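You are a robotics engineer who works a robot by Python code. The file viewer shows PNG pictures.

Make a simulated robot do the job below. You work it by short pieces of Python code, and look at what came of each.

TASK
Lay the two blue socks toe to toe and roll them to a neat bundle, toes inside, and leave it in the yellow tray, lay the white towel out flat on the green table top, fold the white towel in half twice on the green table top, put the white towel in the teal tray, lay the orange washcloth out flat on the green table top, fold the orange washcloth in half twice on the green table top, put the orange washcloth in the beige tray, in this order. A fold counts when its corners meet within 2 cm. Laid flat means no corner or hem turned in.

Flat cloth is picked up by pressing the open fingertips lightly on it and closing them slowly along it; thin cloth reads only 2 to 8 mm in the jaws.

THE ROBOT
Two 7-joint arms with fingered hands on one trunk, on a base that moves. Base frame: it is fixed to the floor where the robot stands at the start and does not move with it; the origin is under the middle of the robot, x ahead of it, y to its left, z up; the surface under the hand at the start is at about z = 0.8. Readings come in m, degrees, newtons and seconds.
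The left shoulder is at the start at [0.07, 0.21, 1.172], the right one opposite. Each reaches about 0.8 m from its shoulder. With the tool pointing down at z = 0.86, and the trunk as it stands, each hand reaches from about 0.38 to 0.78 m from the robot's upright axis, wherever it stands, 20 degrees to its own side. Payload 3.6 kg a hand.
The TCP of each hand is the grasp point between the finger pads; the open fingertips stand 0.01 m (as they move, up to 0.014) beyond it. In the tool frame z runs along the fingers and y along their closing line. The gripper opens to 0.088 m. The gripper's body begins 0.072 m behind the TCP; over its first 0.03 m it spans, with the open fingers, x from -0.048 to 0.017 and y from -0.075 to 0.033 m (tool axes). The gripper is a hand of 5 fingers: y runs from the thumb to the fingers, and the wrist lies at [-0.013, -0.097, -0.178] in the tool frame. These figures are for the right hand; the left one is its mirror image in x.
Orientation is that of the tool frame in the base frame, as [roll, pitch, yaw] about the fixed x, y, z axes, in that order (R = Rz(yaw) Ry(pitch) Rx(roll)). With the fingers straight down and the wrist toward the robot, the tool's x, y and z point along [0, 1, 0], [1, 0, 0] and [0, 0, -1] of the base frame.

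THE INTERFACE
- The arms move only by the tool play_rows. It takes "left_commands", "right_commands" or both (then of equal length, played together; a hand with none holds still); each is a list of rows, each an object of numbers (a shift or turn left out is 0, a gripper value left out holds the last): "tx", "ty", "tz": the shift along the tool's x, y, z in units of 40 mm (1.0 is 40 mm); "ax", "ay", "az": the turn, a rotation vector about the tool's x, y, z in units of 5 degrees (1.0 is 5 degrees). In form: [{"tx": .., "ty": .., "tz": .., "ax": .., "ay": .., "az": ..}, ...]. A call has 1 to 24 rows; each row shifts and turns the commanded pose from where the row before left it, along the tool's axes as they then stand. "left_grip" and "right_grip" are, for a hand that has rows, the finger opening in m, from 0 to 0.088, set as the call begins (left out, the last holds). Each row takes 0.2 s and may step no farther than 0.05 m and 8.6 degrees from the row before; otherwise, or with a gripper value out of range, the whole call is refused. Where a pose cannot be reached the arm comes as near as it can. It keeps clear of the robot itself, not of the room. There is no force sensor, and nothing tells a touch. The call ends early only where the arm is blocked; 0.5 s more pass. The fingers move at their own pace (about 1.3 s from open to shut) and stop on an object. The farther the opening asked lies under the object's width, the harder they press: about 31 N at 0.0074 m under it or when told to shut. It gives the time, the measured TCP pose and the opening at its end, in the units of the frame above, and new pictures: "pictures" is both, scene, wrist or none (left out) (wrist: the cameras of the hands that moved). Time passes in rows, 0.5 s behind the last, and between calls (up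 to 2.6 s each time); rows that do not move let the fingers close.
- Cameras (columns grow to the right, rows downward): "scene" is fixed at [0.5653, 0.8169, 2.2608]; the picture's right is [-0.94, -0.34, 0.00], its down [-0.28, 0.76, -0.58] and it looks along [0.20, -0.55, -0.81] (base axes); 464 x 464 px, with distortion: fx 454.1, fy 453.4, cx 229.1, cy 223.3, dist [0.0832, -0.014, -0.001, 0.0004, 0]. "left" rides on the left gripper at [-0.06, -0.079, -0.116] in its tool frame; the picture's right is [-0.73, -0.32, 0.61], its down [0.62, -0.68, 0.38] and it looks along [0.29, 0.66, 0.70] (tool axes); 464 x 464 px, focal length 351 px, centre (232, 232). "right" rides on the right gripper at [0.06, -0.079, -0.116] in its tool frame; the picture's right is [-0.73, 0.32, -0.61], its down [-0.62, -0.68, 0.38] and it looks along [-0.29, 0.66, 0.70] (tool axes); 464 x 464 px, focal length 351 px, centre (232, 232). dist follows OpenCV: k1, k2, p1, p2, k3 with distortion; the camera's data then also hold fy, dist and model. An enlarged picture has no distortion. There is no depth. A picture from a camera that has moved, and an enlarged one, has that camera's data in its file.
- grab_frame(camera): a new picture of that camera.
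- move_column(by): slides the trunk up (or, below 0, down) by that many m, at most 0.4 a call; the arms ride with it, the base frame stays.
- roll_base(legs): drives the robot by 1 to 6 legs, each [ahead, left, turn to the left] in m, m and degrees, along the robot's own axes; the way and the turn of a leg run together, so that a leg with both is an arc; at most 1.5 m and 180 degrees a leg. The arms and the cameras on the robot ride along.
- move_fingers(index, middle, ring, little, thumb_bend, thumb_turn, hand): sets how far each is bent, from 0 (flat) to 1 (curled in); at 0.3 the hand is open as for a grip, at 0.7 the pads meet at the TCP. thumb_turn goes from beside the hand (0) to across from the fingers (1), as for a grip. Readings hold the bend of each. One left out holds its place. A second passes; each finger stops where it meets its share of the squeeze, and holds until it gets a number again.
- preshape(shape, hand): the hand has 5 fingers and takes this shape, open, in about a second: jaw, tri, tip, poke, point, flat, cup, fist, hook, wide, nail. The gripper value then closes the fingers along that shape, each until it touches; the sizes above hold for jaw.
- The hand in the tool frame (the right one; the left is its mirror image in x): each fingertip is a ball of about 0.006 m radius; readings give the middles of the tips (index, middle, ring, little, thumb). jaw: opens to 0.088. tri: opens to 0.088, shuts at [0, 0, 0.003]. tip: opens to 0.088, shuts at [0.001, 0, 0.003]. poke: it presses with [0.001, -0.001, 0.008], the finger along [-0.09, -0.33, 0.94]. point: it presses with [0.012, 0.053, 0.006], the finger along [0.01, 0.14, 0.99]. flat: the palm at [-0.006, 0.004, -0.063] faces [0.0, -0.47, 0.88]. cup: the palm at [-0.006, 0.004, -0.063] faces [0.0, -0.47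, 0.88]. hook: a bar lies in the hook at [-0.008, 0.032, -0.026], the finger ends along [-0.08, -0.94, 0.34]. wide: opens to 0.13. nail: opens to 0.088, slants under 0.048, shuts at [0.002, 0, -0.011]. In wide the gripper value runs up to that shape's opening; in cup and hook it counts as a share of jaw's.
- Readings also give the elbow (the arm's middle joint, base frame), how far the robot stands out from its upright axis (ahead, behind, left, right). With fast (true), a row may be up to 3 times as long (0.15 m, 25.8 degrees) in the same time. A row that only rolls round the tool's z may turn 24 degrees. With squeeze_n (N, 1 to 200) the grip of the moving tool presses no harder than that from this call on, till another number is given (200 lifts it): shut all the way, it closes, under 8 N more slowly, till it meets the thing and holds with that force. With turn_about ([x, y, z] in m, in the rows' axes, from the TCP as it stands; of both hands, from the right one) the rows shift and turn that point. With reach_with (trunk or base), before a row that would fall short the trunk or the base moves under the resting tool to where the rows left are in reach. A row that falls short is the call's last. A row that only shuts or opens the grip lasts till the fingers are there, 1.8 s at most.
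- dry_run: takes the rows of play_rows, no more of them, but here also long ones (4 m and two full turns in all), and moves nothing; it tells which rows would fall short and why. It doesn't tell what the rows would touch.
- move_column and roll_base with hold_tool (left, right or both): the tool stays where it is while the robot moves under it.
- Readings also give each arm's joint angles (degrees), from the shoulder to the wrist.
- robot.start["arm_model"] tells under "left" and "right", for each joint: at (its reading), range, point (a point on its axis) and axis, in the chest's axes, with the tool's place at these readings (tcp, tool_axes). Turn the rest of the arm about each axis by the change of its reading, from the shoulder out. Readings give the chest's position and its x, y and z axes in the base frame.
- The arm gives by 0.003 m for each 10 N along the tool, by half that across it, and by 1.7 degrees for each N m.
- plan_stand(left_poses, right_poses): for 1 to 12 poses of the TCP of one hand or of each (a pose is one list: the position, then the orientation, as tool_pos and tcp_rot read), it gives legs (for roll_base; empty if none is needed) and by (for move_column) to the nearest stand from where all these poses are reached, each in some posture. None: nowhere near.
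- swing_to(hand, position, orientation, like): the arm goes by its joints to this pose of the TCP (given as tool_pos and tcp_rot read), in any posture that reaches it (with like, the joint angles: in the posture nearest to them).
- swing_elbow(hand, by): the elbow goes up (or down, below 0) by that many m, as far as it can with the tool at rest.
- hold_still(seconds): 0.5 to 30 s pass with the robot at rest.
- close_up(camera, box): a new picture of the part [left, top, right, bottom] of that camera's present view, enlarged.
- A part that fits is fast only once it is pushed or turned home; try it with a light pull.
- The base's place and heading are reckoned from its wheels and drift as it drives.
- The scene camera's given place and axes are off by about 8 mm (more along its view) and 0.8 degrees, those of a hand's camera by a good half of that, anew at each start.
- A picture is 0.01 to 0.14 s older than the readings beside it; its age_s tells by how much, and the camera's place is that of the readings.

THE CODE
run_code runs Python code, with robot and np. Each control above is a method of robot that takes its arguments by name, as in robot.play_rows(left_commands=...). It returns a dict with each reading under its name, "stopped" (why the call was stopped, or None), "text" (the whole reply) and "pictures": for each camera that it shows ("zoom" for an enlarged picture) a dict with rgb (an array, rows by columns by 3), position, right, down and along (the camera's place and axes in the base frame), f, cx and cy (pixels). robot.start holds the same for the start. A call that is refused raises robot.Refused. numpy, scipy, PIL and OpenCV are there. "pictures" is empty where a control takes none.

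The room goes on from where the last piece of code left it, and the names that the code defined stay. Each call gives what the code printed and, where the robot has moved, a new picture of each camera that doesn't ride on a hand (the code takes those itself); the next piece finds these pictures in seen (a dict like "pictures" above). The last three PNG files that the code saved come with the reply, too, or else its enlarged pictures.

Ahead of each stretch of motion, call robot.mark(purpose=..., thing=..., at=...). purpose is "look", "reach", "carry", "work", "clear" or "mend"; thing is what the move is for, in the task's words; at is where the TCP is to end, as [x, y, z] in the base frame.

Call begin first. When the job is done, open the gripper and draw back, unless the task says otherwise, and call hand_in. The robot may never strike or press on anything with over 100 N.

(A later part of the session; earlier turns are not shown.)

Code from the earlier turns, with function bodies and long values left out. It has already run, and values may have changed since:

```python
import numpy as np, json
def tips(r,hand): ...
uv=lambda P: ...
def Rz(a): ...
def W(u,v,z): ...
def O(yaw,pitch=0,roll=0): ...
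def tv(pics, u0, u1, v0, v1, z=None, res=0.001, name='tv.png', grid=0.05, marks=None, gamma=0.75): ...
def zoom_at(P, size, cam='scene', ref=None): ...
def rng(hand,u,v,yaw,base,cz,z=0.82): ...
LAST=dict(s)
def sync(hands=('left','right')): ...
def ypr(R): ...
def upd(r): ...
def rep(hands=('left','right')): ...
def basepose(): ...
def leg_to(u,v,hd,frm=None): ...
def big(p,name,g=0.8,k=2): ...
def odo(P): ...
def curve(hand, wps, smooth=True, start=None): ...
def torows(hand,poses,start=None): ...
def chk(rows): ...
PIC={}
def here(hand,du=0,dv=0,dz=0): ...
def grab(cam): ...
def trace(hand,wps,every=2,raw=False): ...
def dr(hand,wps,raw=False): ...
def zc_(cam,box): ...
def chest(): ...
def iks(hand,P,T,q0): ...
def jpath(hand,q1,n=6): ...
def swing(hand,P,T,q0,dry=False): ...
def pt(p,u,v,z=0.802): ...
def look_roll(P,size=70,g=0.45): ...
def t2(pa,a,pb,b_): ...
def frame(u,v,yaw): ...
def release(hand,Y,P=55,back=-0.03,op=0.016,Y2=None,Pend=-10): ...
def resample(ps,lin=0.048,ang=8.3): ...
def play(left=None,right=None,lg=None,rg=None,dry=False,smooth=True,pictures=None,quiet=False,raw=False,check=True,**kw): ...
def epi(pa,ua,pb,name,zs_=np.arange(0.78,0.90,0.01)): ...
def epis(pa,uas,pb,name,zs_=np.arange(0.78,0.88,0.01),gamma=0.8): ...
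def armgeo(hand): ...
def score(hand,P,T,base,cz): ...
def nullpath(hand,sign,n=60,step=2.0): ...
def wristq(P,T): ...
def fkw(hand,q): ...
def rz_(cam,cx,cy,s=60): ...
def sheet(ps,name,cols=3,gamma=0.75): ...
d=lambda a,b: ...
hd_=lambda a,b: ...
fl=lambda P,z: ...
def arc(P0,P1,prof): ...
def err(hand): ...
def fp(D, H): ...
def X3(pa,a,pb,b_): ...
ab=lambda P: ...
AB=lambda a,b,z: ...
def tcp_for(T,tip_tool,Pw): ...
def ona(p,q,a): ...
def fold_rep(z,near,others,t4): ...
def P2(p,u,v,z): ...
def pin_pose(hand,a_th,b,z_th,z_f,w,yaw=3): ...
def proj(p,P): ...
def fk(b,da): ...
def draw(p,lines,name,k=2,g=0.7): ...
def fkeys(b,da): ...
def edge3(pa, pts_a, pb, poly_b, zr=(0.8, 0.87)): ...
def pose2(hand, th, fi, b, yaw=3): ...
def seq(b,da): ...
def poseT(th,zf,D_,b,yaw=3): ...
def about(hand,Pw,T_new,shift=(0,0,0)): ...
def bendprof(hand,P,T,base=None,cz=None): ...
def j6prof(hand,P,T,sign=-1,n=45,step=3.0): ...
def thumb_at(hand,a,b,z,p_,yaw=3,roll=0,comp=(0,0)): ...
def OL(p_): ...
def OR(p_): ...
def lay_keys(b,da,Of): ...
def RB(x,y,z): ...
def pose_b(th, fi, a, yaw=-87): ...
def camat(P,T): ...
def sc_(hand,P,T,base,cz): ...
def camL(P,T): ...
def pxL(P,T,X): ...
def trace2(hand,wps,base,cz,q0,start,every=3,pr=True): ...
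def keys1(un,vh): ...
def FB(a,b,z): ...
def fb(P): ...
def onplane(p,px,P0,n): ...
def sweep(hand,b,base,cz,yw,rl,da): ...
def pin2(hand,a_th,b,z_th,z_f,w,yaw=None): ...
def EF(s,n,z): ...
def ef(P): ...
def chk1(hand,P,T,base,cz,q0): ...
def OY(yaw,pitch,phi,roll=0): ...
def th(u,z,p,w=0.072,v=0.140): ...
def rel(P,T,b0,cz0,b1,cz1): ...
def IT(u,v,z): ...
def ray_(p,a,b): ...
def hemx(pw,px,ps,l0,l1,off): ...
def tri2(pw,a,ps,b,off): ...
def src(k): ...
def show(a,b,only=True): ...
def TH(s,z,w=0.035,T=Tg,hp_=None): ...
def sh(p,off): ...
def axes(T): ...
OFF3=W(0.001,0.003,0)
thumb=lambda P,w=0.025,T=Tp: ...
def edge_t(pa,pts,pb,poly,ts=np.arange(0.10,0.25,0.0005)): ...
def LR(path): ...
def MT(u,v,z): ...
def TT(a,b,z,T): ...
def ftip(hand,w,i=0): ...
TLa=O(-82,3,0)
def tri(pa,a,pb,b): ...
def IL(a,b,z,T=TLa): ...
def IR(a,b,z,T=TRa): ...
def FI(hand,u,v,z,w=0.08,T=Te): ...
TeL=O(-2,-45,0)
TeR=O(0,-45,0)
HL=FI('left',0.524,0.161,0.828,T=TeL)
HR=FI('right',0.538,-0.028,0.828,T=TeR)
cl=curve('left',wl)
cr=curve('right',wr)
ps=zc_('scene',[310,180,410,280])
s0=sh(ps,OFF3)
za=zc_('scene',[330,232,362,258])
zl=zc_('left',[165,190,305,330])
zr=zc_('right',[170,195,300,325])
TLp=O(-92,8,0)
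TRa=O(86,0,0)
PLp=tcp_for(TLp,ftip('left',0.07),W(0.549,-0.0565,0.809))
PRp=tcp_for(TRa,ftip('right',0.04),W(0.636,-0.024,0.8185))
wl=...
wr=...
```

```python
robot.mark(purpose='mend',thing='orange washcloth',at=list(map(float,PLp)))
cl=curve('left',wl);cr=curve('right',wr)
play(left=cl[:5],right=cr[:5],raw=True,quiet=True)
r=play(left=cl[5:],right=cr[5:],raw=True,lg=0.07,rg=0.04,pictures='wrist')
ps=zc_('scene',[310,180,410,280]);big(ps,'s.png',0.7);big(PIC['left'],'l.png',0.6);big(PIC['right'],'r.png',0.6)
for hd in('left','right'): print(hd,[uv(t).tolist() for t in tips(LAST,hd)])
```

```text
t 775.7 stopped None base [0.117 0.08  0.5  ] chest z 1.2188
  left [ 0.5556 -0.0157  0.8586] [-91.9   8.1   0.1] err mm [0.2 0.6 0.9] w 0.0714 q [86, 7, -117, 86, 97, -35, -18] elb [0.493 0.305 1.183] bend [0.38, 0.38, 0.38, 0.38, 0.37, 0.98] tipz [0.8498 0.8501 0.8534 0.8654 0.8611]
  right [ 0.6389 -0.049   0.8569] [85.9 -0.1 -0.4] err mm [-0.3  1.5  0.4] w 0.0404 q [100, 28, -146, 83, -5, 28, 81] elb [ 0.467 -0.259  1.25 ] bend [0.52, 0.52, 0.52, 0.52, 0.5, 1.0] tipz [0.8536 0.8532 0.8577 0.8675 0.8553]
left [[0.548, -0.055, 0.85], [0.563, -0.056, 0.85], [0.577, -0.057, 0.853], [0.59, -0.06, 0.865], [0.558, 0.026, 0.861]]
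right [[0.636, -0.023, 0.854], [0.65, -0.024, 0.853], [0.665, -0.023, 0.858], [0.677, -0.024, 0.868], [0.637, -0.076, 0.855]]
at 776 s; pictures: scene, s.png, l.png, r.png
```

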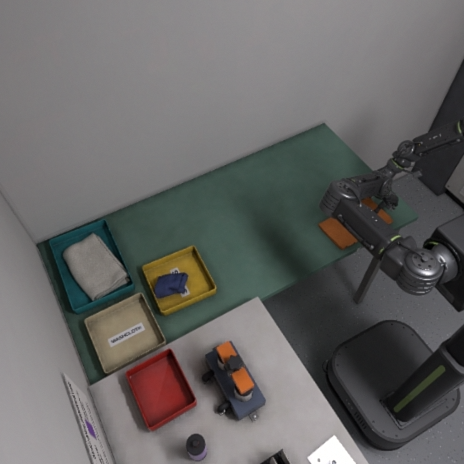

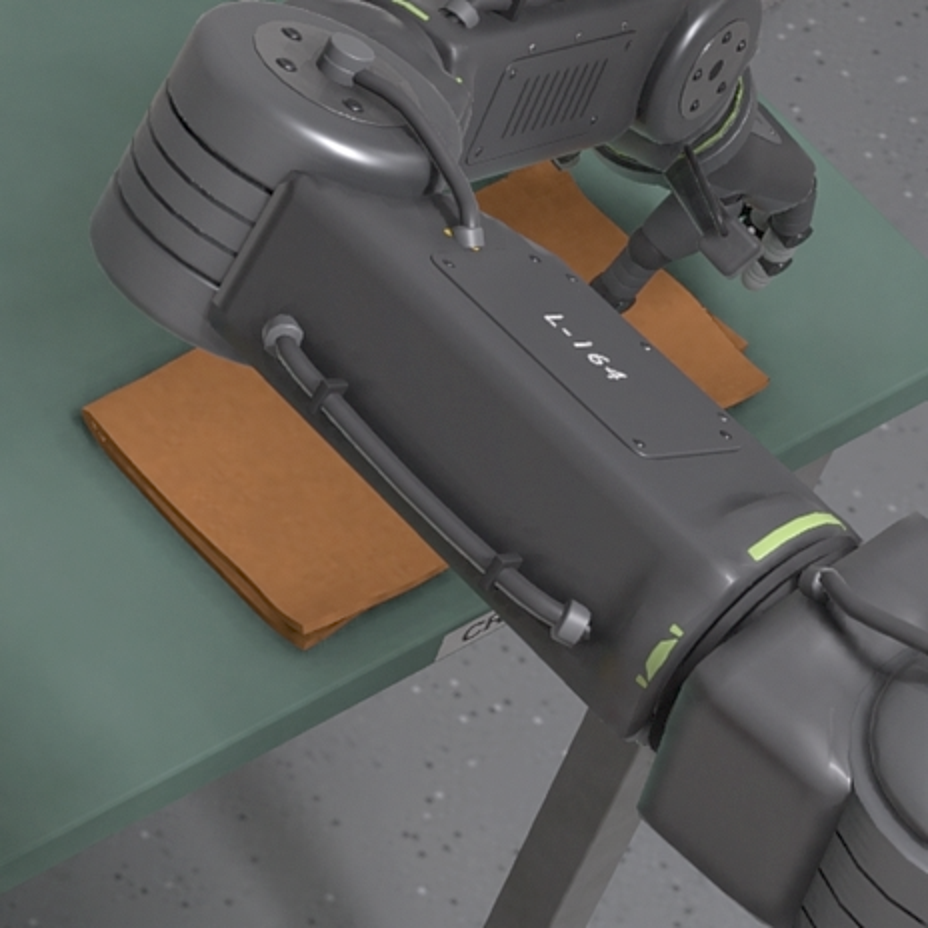

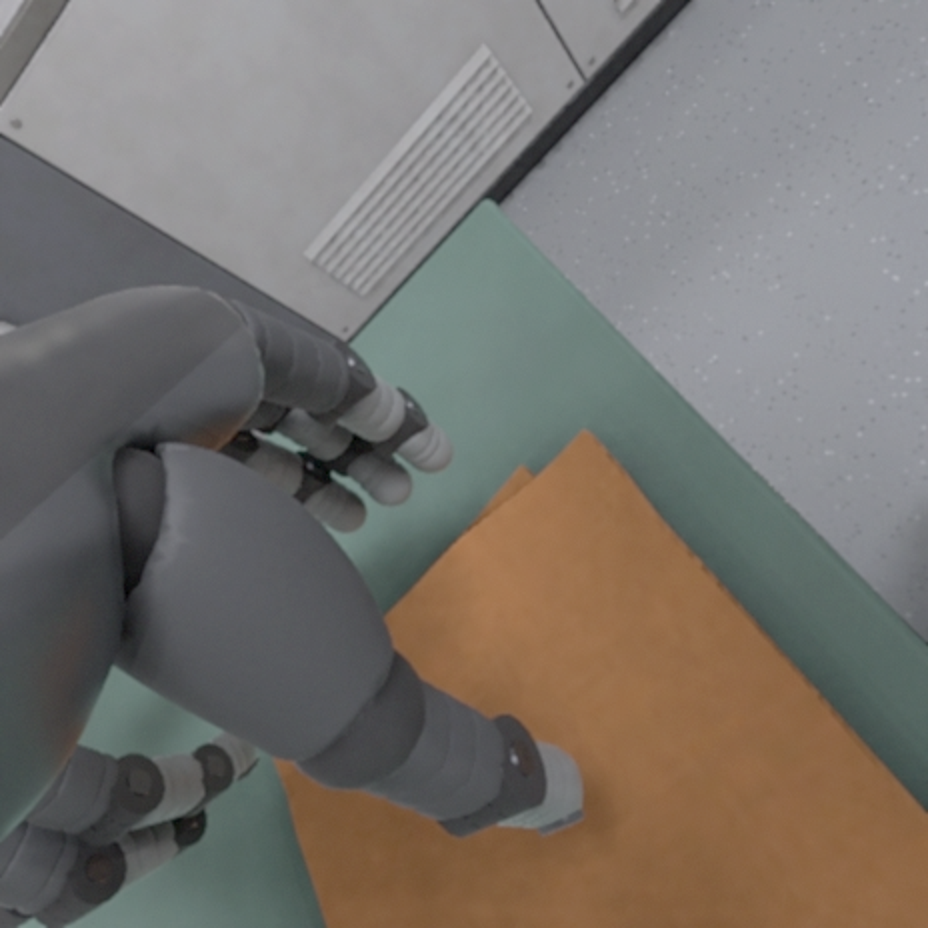

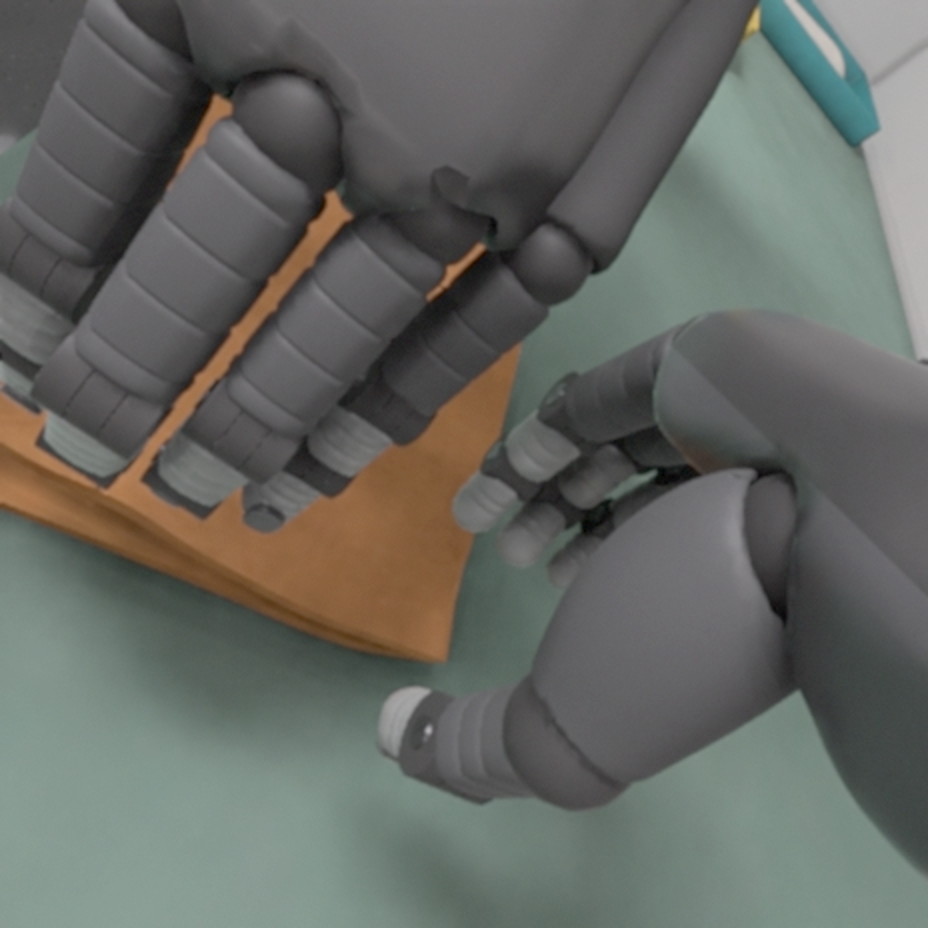

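```python
s0=sh(ps,OFF3);pl=PIC['left'];pr=PIC['right']
print('NR Lcam',uv(P2(pl,522,465,0.8035)),'scene',uv(P2(s0,747,345,0.8035)))
for z in(0.809,0.812):
    print(z,'top corner',uv(P2(pl,586,429,z)),'top edge',[uv(P2(pl,*p,z)).tolist() for p in[(535,477),(470,530),(390,610)]])
    print('  Rcam top edge',[uv(P2(pr,*p,z)).tolist() for p in[(2,447),(110,497),(230,577),(330,622)]])
print('Rcam bottom edge',[uv(P2(pr,*p,0.8035)).tolist() for p in[(2,497),(110,540),(230,590),(330,635)]])
for z in(0.815,0.82):print('loop tip',uv(P2(pr,446,655,z)),'loop',uv(P2(pr,470,535,z-0.004)),uv(P2(pr,520,345,z-0.004)))
print('top-left',uv(P2(s0,303,628,0.815)),'NL',uv(P2(s0,305,646,0.8035)))
zr=zc_('right',[100,230,240,370]);big(zr,'a.png',0.6)
```

```text
NR Lcam [ 0.544 -0.064  0.804] scene [ 0.542 -0.06   0.804]
0.809 top corner [ 0.521 -0.055  0.809] top edge [[0.541, -0.054, 0.809], [0.567, -0.055, 0.809], [0.603, -0.052, 0.809]]
  Rcam top edge [[0.547, -0.05, 0.809], [0.57, -0.047, 0.809], [0.602, -0.048, 0.809], [0.63, -0.045, 0.809]]
0.812 top corner [ 0.521 -0.053  0.812] top edge [[0.541, -0.052, 0.812], [0.566, -0.053, 0.812], [0.602, -0.051, 0.812]]
  Rcam top edge [[0.548, -0.051, 0.812], [0.57, -0.048, 0.812], [0.602, -0.05, 0.812], [0.629, -0.046, 0.812]]
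Rcam bottom edge [[0.553, -0.057, 0.804], [0.576, -0.053, 0.804], [0.605, -0.049, 0.804], [0.634, -0.045, 0.804]]
loop tip [ 0.662 -0.038  0.815] loop [0.66  0.003 0.811] [0.654 0.094 0.811]
loop tip [ 0.659 -0.041  0.82 ] loop [ 0.657 -0.001  0.816] [0.652 0.087 0.816]
top-left [0.516 0.197 0.815] NL [0.513 0.195 0.804]
at 776 s; pictures: a.png
```

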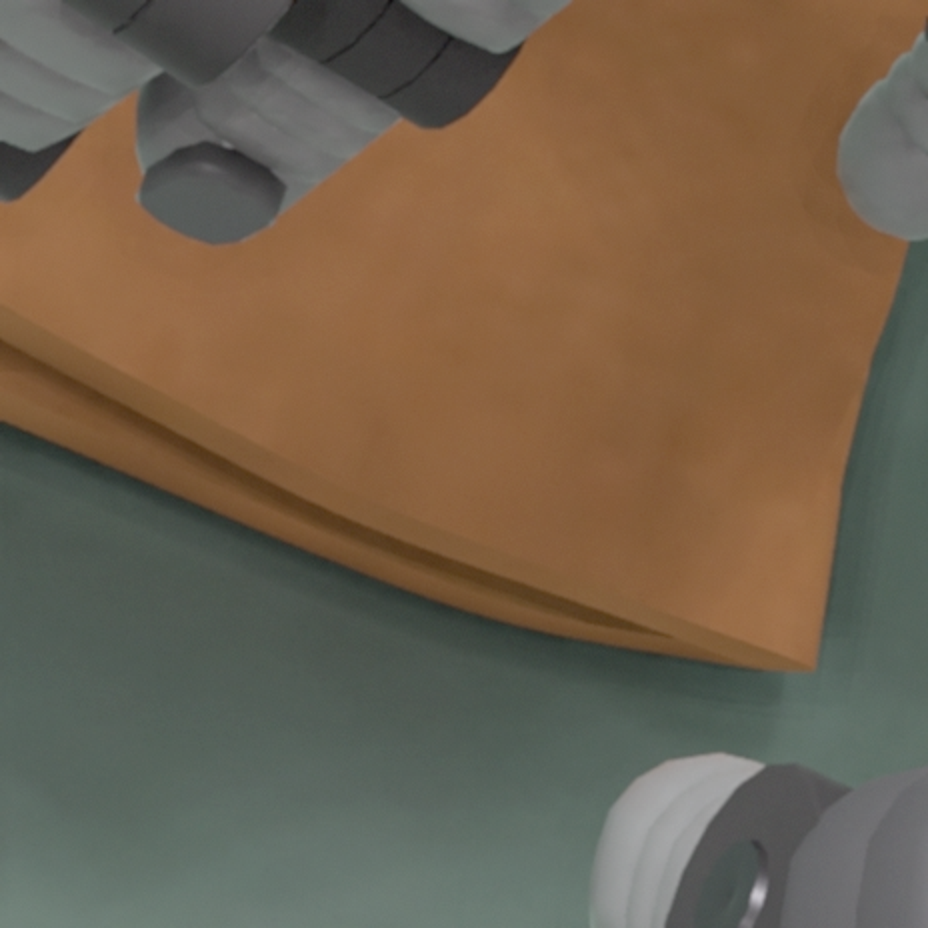

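```python
robot.mark(purpose='mend',thing='orange washcloth',at=list(map(float,PRp)))
r=upd(robot.move_fingers(middle=0.08,ring=0.08,little=0.08,hand='right'))
print([uv(t).tolist() for t in tips(LAST,'right')])
def IL(u,v,z,T=TLp): return tcp_for(T,np.array(LAST['left_fingertips'])[0],W(u,v,z))
def IR(u,v,z,T=TRa): return tcp_for(T,np.array(LAST['right_fingertips'])[0],W(u,v,z))
wl=[(3,IL(0.549,-0.0615,0.818),TLp),(2,IL(0.549,-0.061,0.8078),TLp)]
wr=[(3,IR(0.631,-0.030,0.828),TRa),(2,IR(0.631,-0.030,0.8158),TRa)]
r=play(left=wl,right=wr,pictures='wrist',smooth=False)
big(PIC['left'],'l.png',0.6);big(PIC['right'],'r.png',0.6)
for hd in('left','right'): print(hd,[uv(t).tolist() for t in tips(LAST,hd)])
```

```text
[[0.636, -0.024, 0.854], [0.653, 0.028, 0.865], [0.67, 0.023, 0.871], [0.684, 0.008, 0.884], [0.637, -0.077, 0.856]]
t 779.5 stopped None base [0.117 0.08  0.5  ] chest z 1.2164
  left [ 0.5557 -0.0207  0.8175] [-91.8   8.    0.1] err mm [-0.7  0.5  1. ] w 0.0711 q [81, 5, -118, 80, 96, -32, -21] elb [0.491 0.293 1.155] bend [0.38, 0.38, 0.38, 0.38, 0.37, 0.98] tipz [0.8087 0.8091 0.8124 0.8244 0.8199]
  right [ 0.6321 -0.0561  0.8203] [85.9 -0.1 -0.4] err mm [-1.6 -0.1  1.2] w 0.0383 q [93, 31, -140, 80, -13, 28, 83] elb [ 0.467 -0.274  1.208] bend [0.52, 0.08, 0.08, 0.07, 0.42, 1.0] tipz [0.817  0.8279 0.834  0.8473 0.8187]
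left [[0.549, -0.06, 0.809], [0.563, -0.061, 0.809], [0.577, -0.062, 0.812], [0.59, -0.065, 0.824], [0.558, 0.021, 0.82]]
right [[0.63, -0.03, 0.817], [0.647, 0.023, 0.828], [0.663, 0.017, 0.834], [0.678, 0.002, 0.847], [0.63, -0.083, 0.819]]
at 779 s; pictures: scene, l.png, r.png
```

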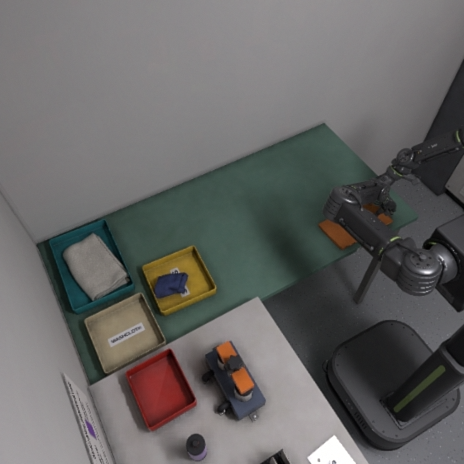

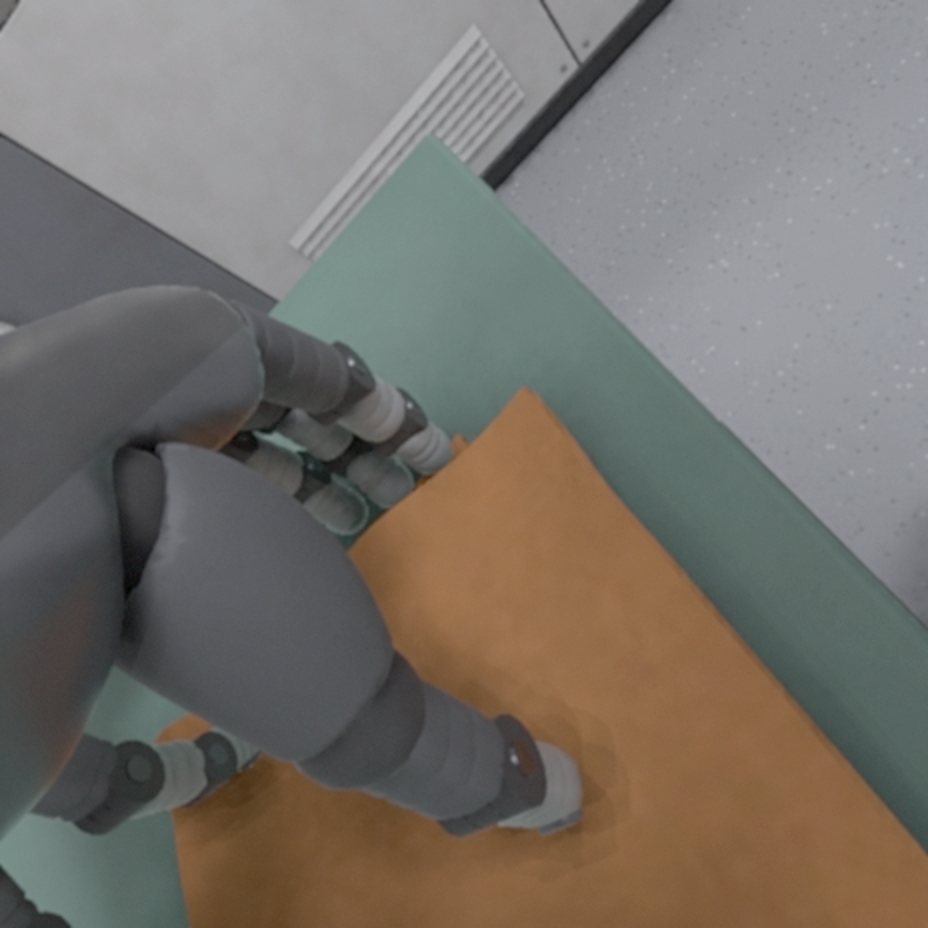

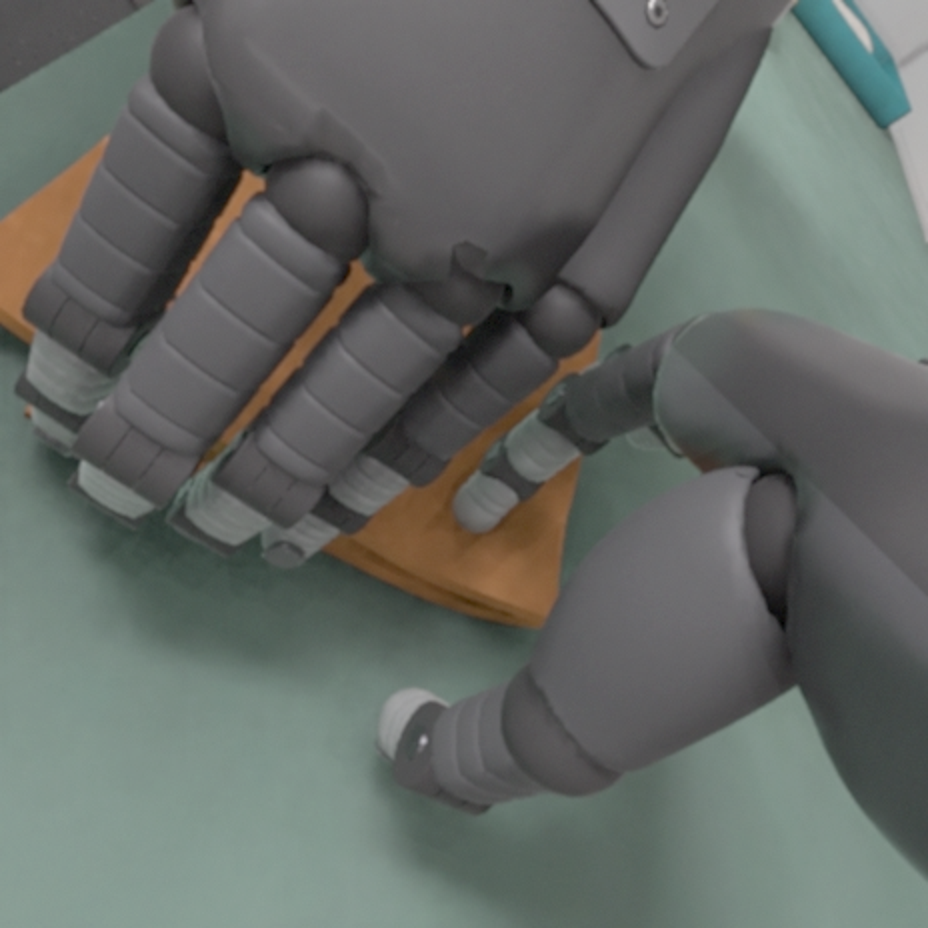

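```python
pl0=PIC['left']
wr=[(1,here('right',0.001,0,-0.0015),TRa),(4,here('right',0.014,0.001,-0.0015),TRa)]
r=play(right=wr,pictures='wrist',smooth=False)
pl=grab('left');big(pl,'l.png',0.6);big(PIC['right'],'r.png',0.6)
zb=zc_('scene',[375,205,400,230]);big(zb,'b.png',0.7)
print([uv(t).tolist() for t in tips(LAST,'right')])
```

```text
t 781.1 stopped None base [0.117 0.08  0.5  ] chest z 1.2202
  right [ 0.6473 -0.0553  0.8187] [85.9 -0.1 -0.4] err mm [-0.4 -0.3  1.1] w 0.0383 q [87, 32, -132, 75, -25, 32, 91] elb [ 0.462 -0.273  1.187] bend [0.52, 0.08, 0.08, 0.07, 0.42, 1.0] tipz [0.8154 0.8263 0.8324 0.8457 0.8171]
[[0.645, -0.029, 0.815], [0.662, 0.023, 0.826], [0.679, 0.018, 0.832], [0.693, 0.003, 0.846], [0.646, -0.082, 0.817]]
at 781 s; pictures: scene, l.png, r.png, b.png
```

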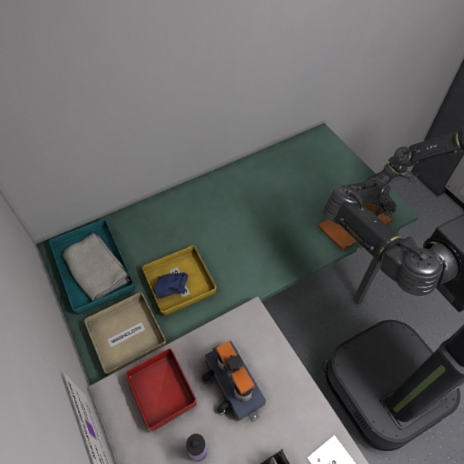

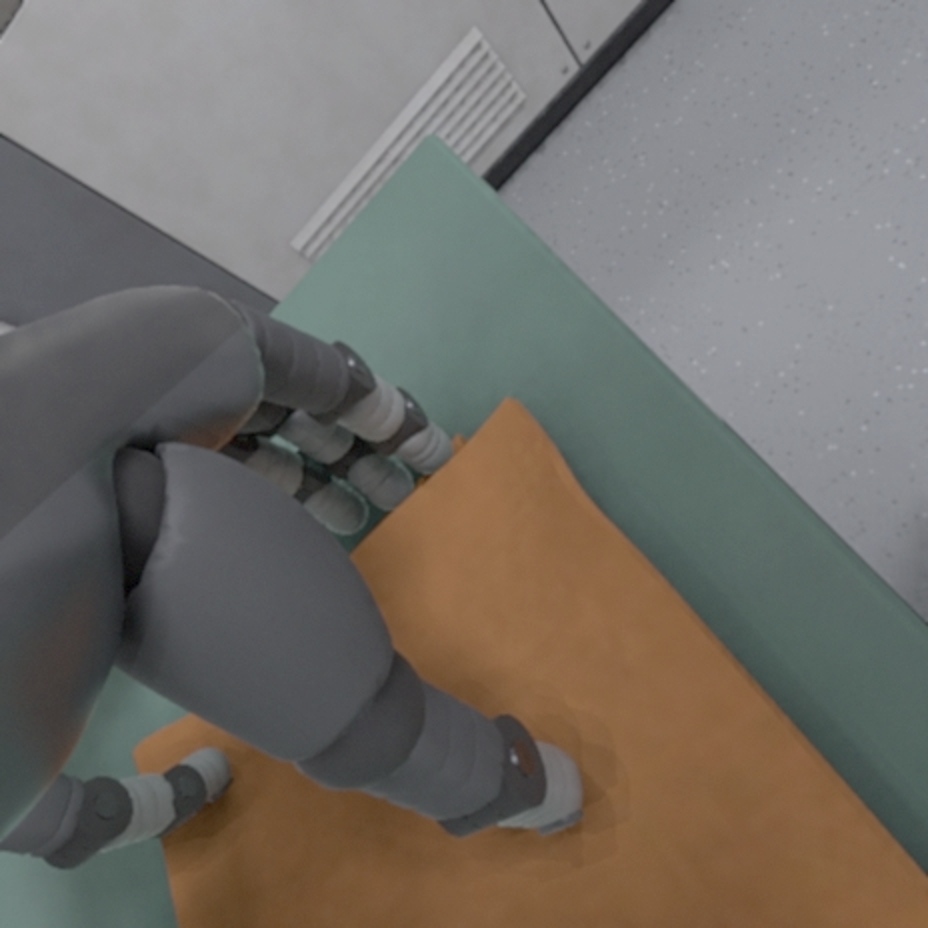

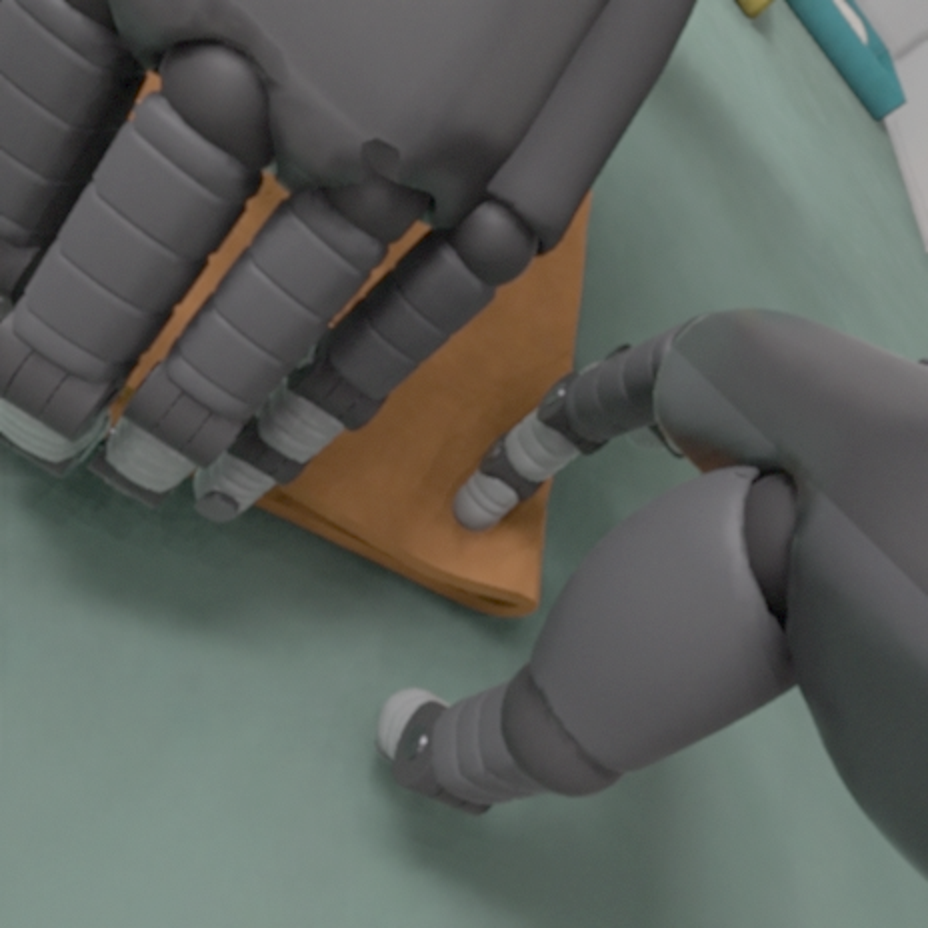

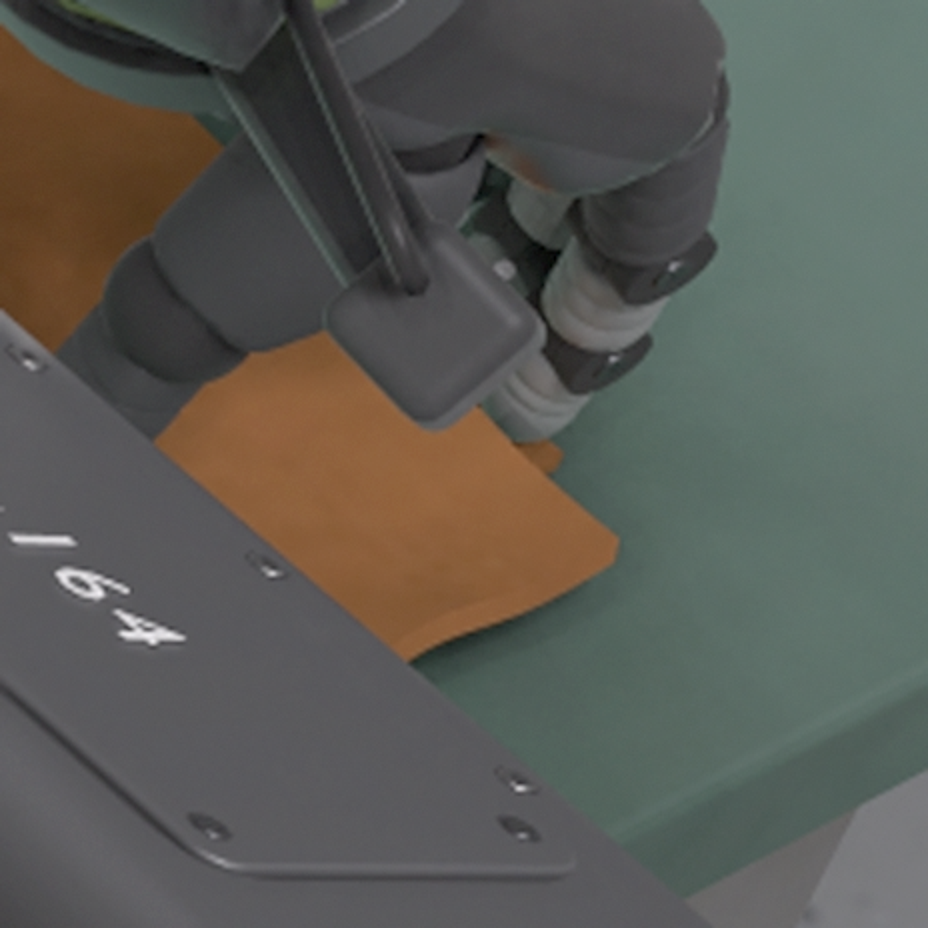

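```python
wr=[(4,here('right',0.014,-0.001,0),TRa)]
wl=[(2,here('left',0,-0.0015,0),TLp),(2,here('left',0,-0.0015,0),TLp)]
r=play(left=wl,right=wr,pictures='wrist',smooth=False)
pl=PIC['left'];big(pl,'l.png',0.6);big(PIC['right'],'r.png',0.6)
zb=zc_('scene',[375,205,400,230]);big(zb,'b.png',0.7)
for hd in('left','right'): print(hd,[uv(t).tolist() for t in tips(LAST,hd)])
```

```text
t 782.5 stopped None base [0.117 0.08  0.5  ] chest z 1.2202
  left [ 0.557  -0.0221  0.8163] [-91.9   7.8   0.1] err mm [ 0.6  0.6 -0.2] w 0.0717 q [80, 4, -118, 79, 96, -32, -22] elb [0.49  0.289 1.155] bend [0.38, 0.38, 0.38, 0.38, 0.37, 0.98] tipz [0.8065 0.8081 0.8113 0.8233 0.8186]
  right [ 0.6613 -0.056   0.8172] [85.9 -0.1 -0.4] err mm [-0.4 -0.1 -0.4] w 0.0383 q [86, 30, -130, 70, -24, 35, 90] elb [ 0.468 -0.266  1.18 ] bend [0.52, 0.08, 0.08, 0.07, 0.42, 1.0] tipz [0.8139 0.8248 0.8309 0.8442 0.8156]
left [[0.55, -0.062, 0.807], [0.565, -0.062, 0.808], [0.578, -0.064, 0.811], [0.591, -0.066, 0.823], [0.559, 0.02, 0.819]]
right [[0.659, -0.03, 0.814], [0.676, 0.023, 0.825], [0.693, 0.018, 0.831], [0.707, 0.003, 0.844], [0.66, -0.083, 0.816]]
at 783 s; pictures: scene, l.png, r.png, b.png
```

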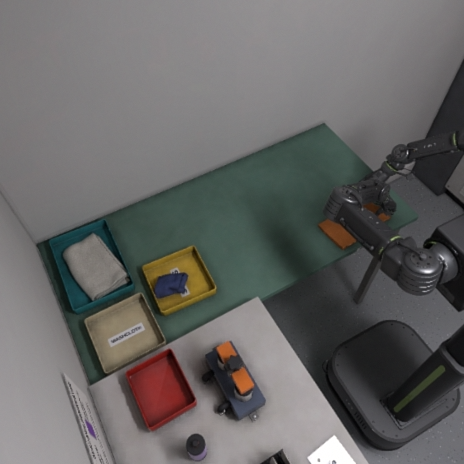

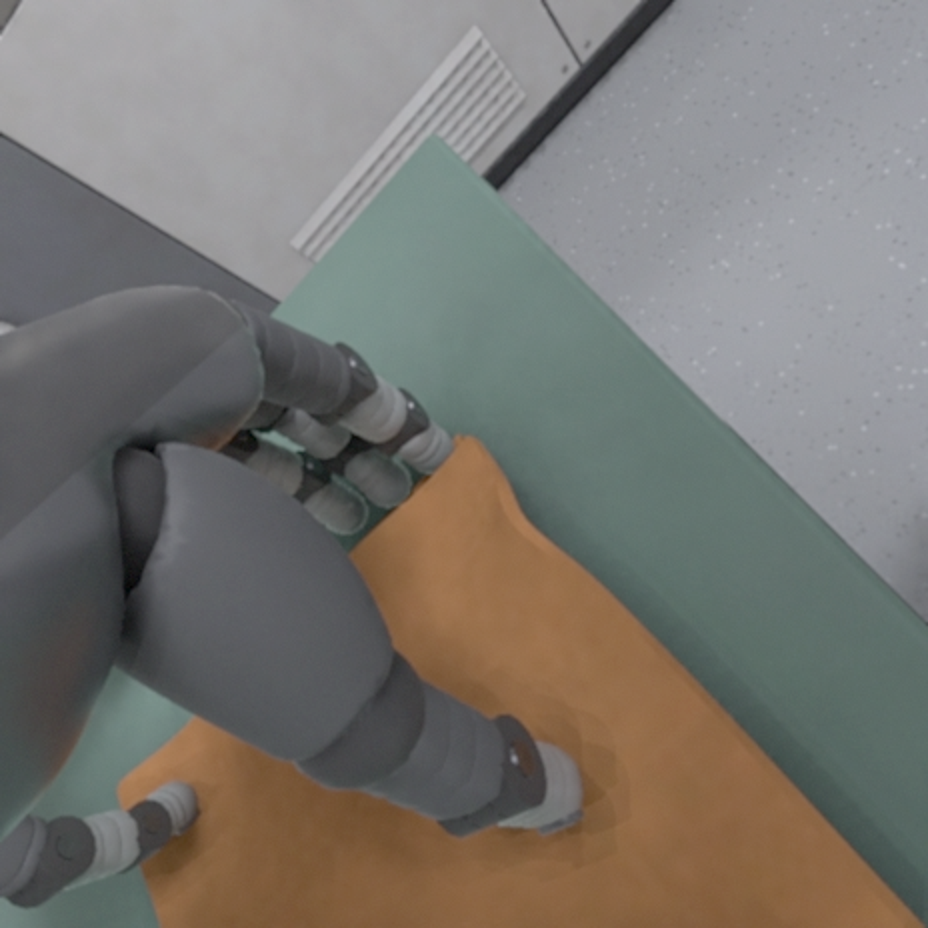

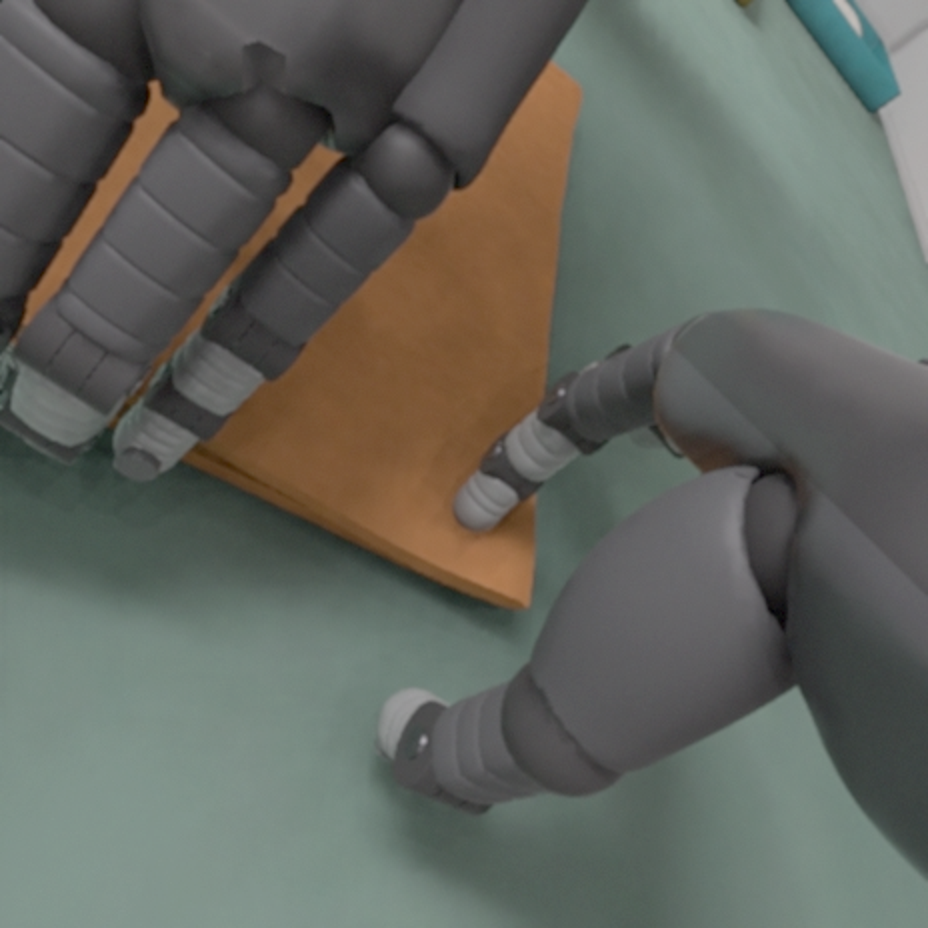

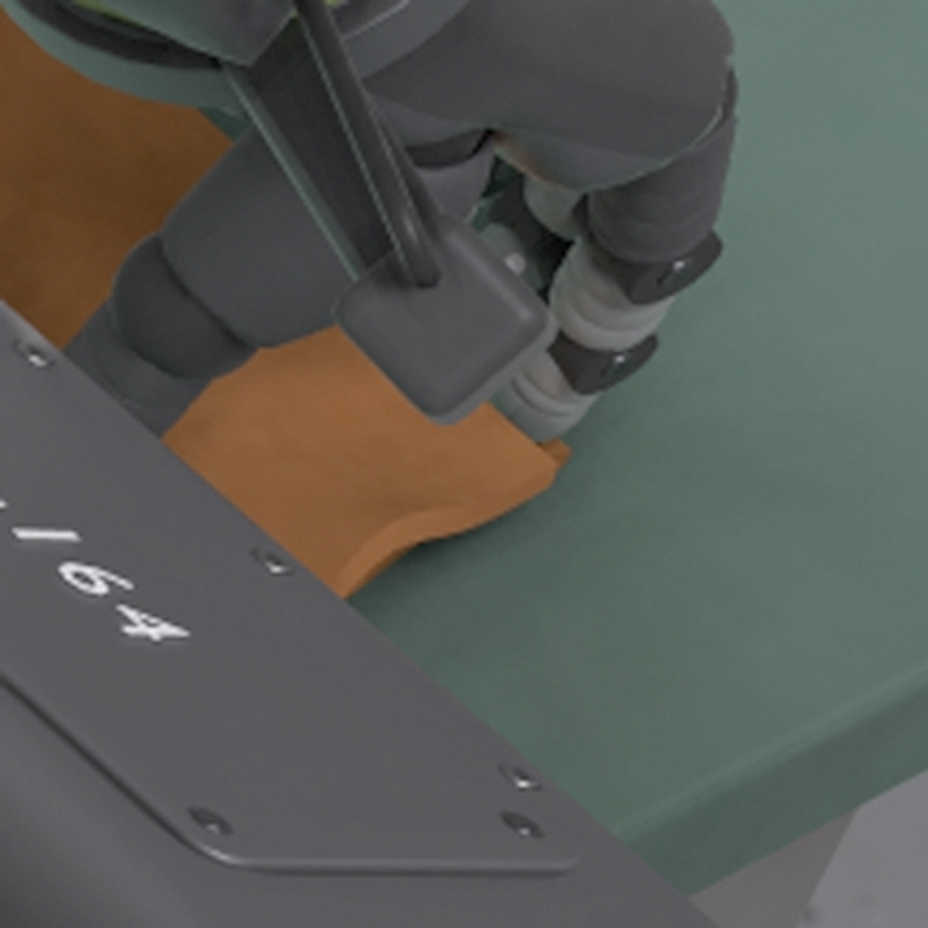

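```python
robot.mark(purpose='clear',thing='orange washcloth',at=list(map(float,here('right',-0.004,0,0.03))))
wr=[(2,here('right',-0.003,0,0.001),TRa),(3,here('right',-0.005,0.0,0.03),TRa)]
wl=[(3,here('left',0,0,0),TLp),(2,here('left',0.001,-0.004,0.022),TLp)]
r=play(left=wl,right=wr,pictures='wrist',smooth=False)
pl=PIC['left'];pr=PIC['right'];big(pl,'l.png',0.6);big(pr,'r.png',0.6)
ps=zc_('scene',[310,180,410,280]);big(ps,'s.png',0.7)
```

```text
t 784.1 stopped None base [0.117 0.08  0.5  ] chest z 1.2184
  left [ 0.5583 -0.0276  0.8384] [-91.9   8.    0.1] err mm [ 0.9 -0.8 -0.1] w 0.0725 q [83, 5, -116, 82, 97, -34, -20] elb [0.492 0.292 1.168] bend [0.38, 0.38, 0.38, 0.38, 0.37, 0.98] tipz [0.8285 0.8291 0.8333 0.8453 0.8408]
  right [ 0.6565 -0.0562  0.8477] [85.9 -0.1 -0.4] err mm [-0.2 -0.2  0.1] w 0.0383 q [91, 34, -130, 77, -28, 34, 95] elb [ 0.458 -0.279  1.202] bend [0.52, 0.08, 0.08, 0.07, 0.42, 1.0] tipz [0.8444 0.8553 0.8614 0.8747 0.8461]
at 784 s; pictures: scene, l.png, r.png, s.png
```

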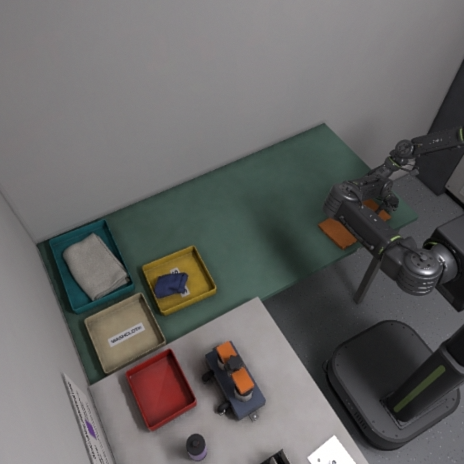

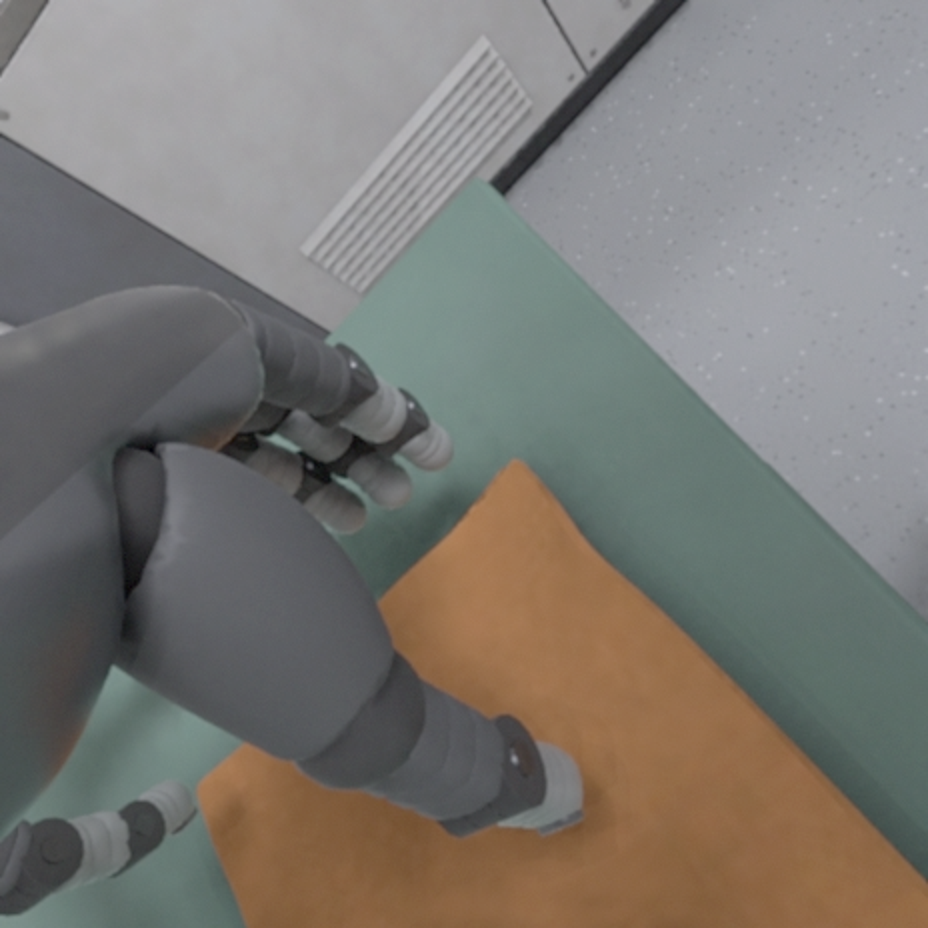

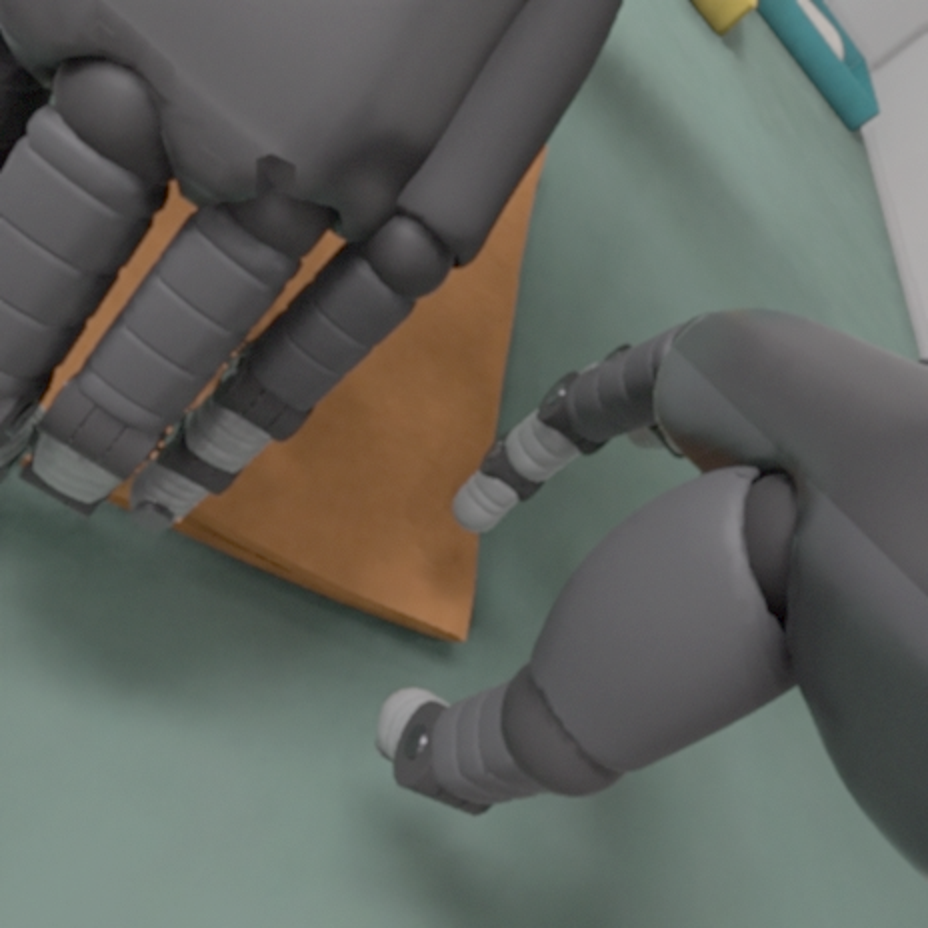

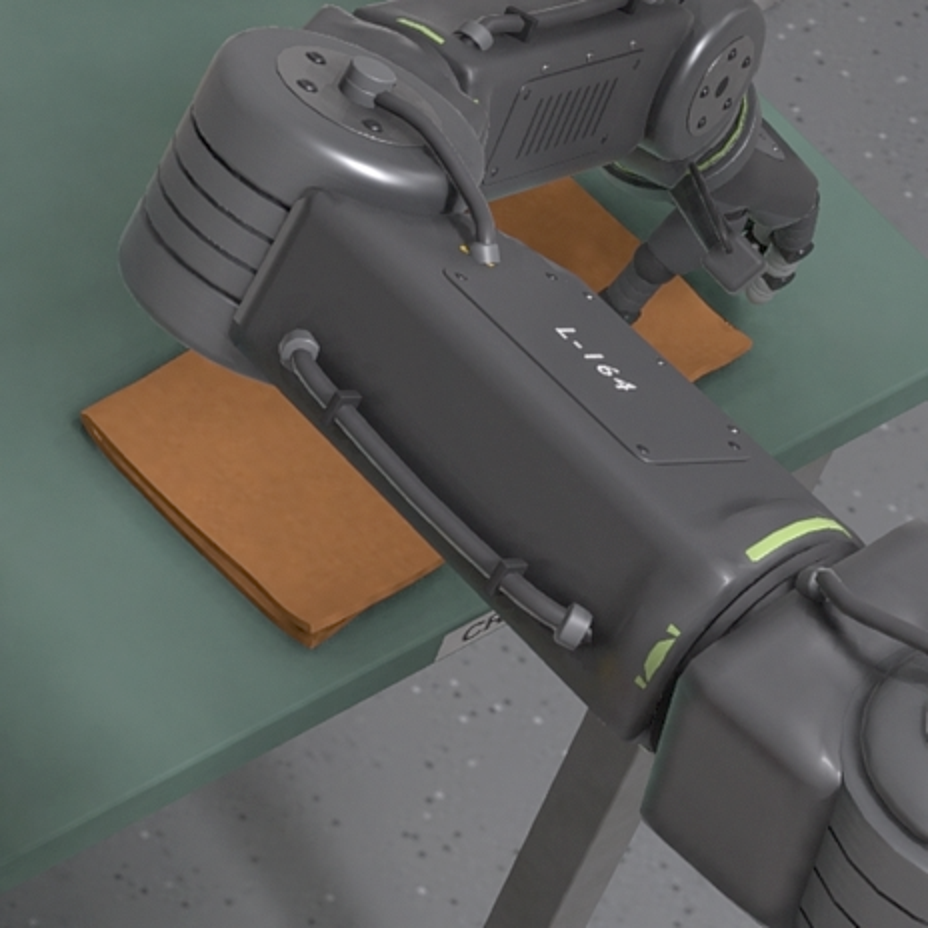

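```python
s0=sh(ps,OFF3)
za=zc_('scene',[334,238,354,258]);zb=zc_('scene',[380,207,400,227]);zl=zc_('left',[210,205,310,305]);zr=zc_('right',[60,230,260,350])
sheet([za,zb,zl,zr],'z.png',cols=2,gamma=0.65)
print('NL',uv(P2(s0,313,644,0.8035)),'TL',uv(P2(s0,311,626,0.815)),'loopL',uv(P2(s0,81,415,0.812)),'TR',uv(P2(s0,752,343,0.809)))
print('TR Lcam',uv(P2(pl,517,458,0.809)),[uv(P2(pl,*p,0.809)).tolist() for p in[(470,510),(380,600),(240,748)]],'loopR',uv(P2(pl,197,787,0.813)))
print('hem Lcam',[uv(P2(pl,*p,0.809)).tolist() for p in[(600,555),(740,680),(925,875)]])
print('Rcam loopR',uv(P2(pr,467,637,0.813)),'edge',[uv(P2(pr,*p,0.8035)).tolist() for p in[(400,620),(300,580),(190,530)]],'loop',[uv(P2(pr,*p,0.811)).tolist() for p in[(478,540),(510,350),(545,150)]])
```

```text
NL [0.512 0.191 0.804] TL [0.515 0.193 0.815] loopL [0.647 0.211 0.812] TR [ 0.54  -0.059  0.809]
TR Lcam [ 0.541 -0.062  0.809] [[0.56, -0.06, 0.809], [0.597, -0.057, 0.809], [0.662, -0.051, 0.809]] loopR [ 0.679 -0.048  0.813]
hem Lcam [[0.538, -0.027, 0.809], [0.529, 0.012, 0.809], [0.523, 0.051, 0.809]]
Rcam loopR [ 0.678 -0.042  0.813] edge [[0.663, -0.043, 0.804], [0.633, -0.049, 0.804], [0.604, -0.053, 0.804]] loop [[0.674, -0.011, 0.811], [0.662, 0.068, 0.811], [0.643, 0.203, 0.811]]
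at 784 s; pictures: z.png
```

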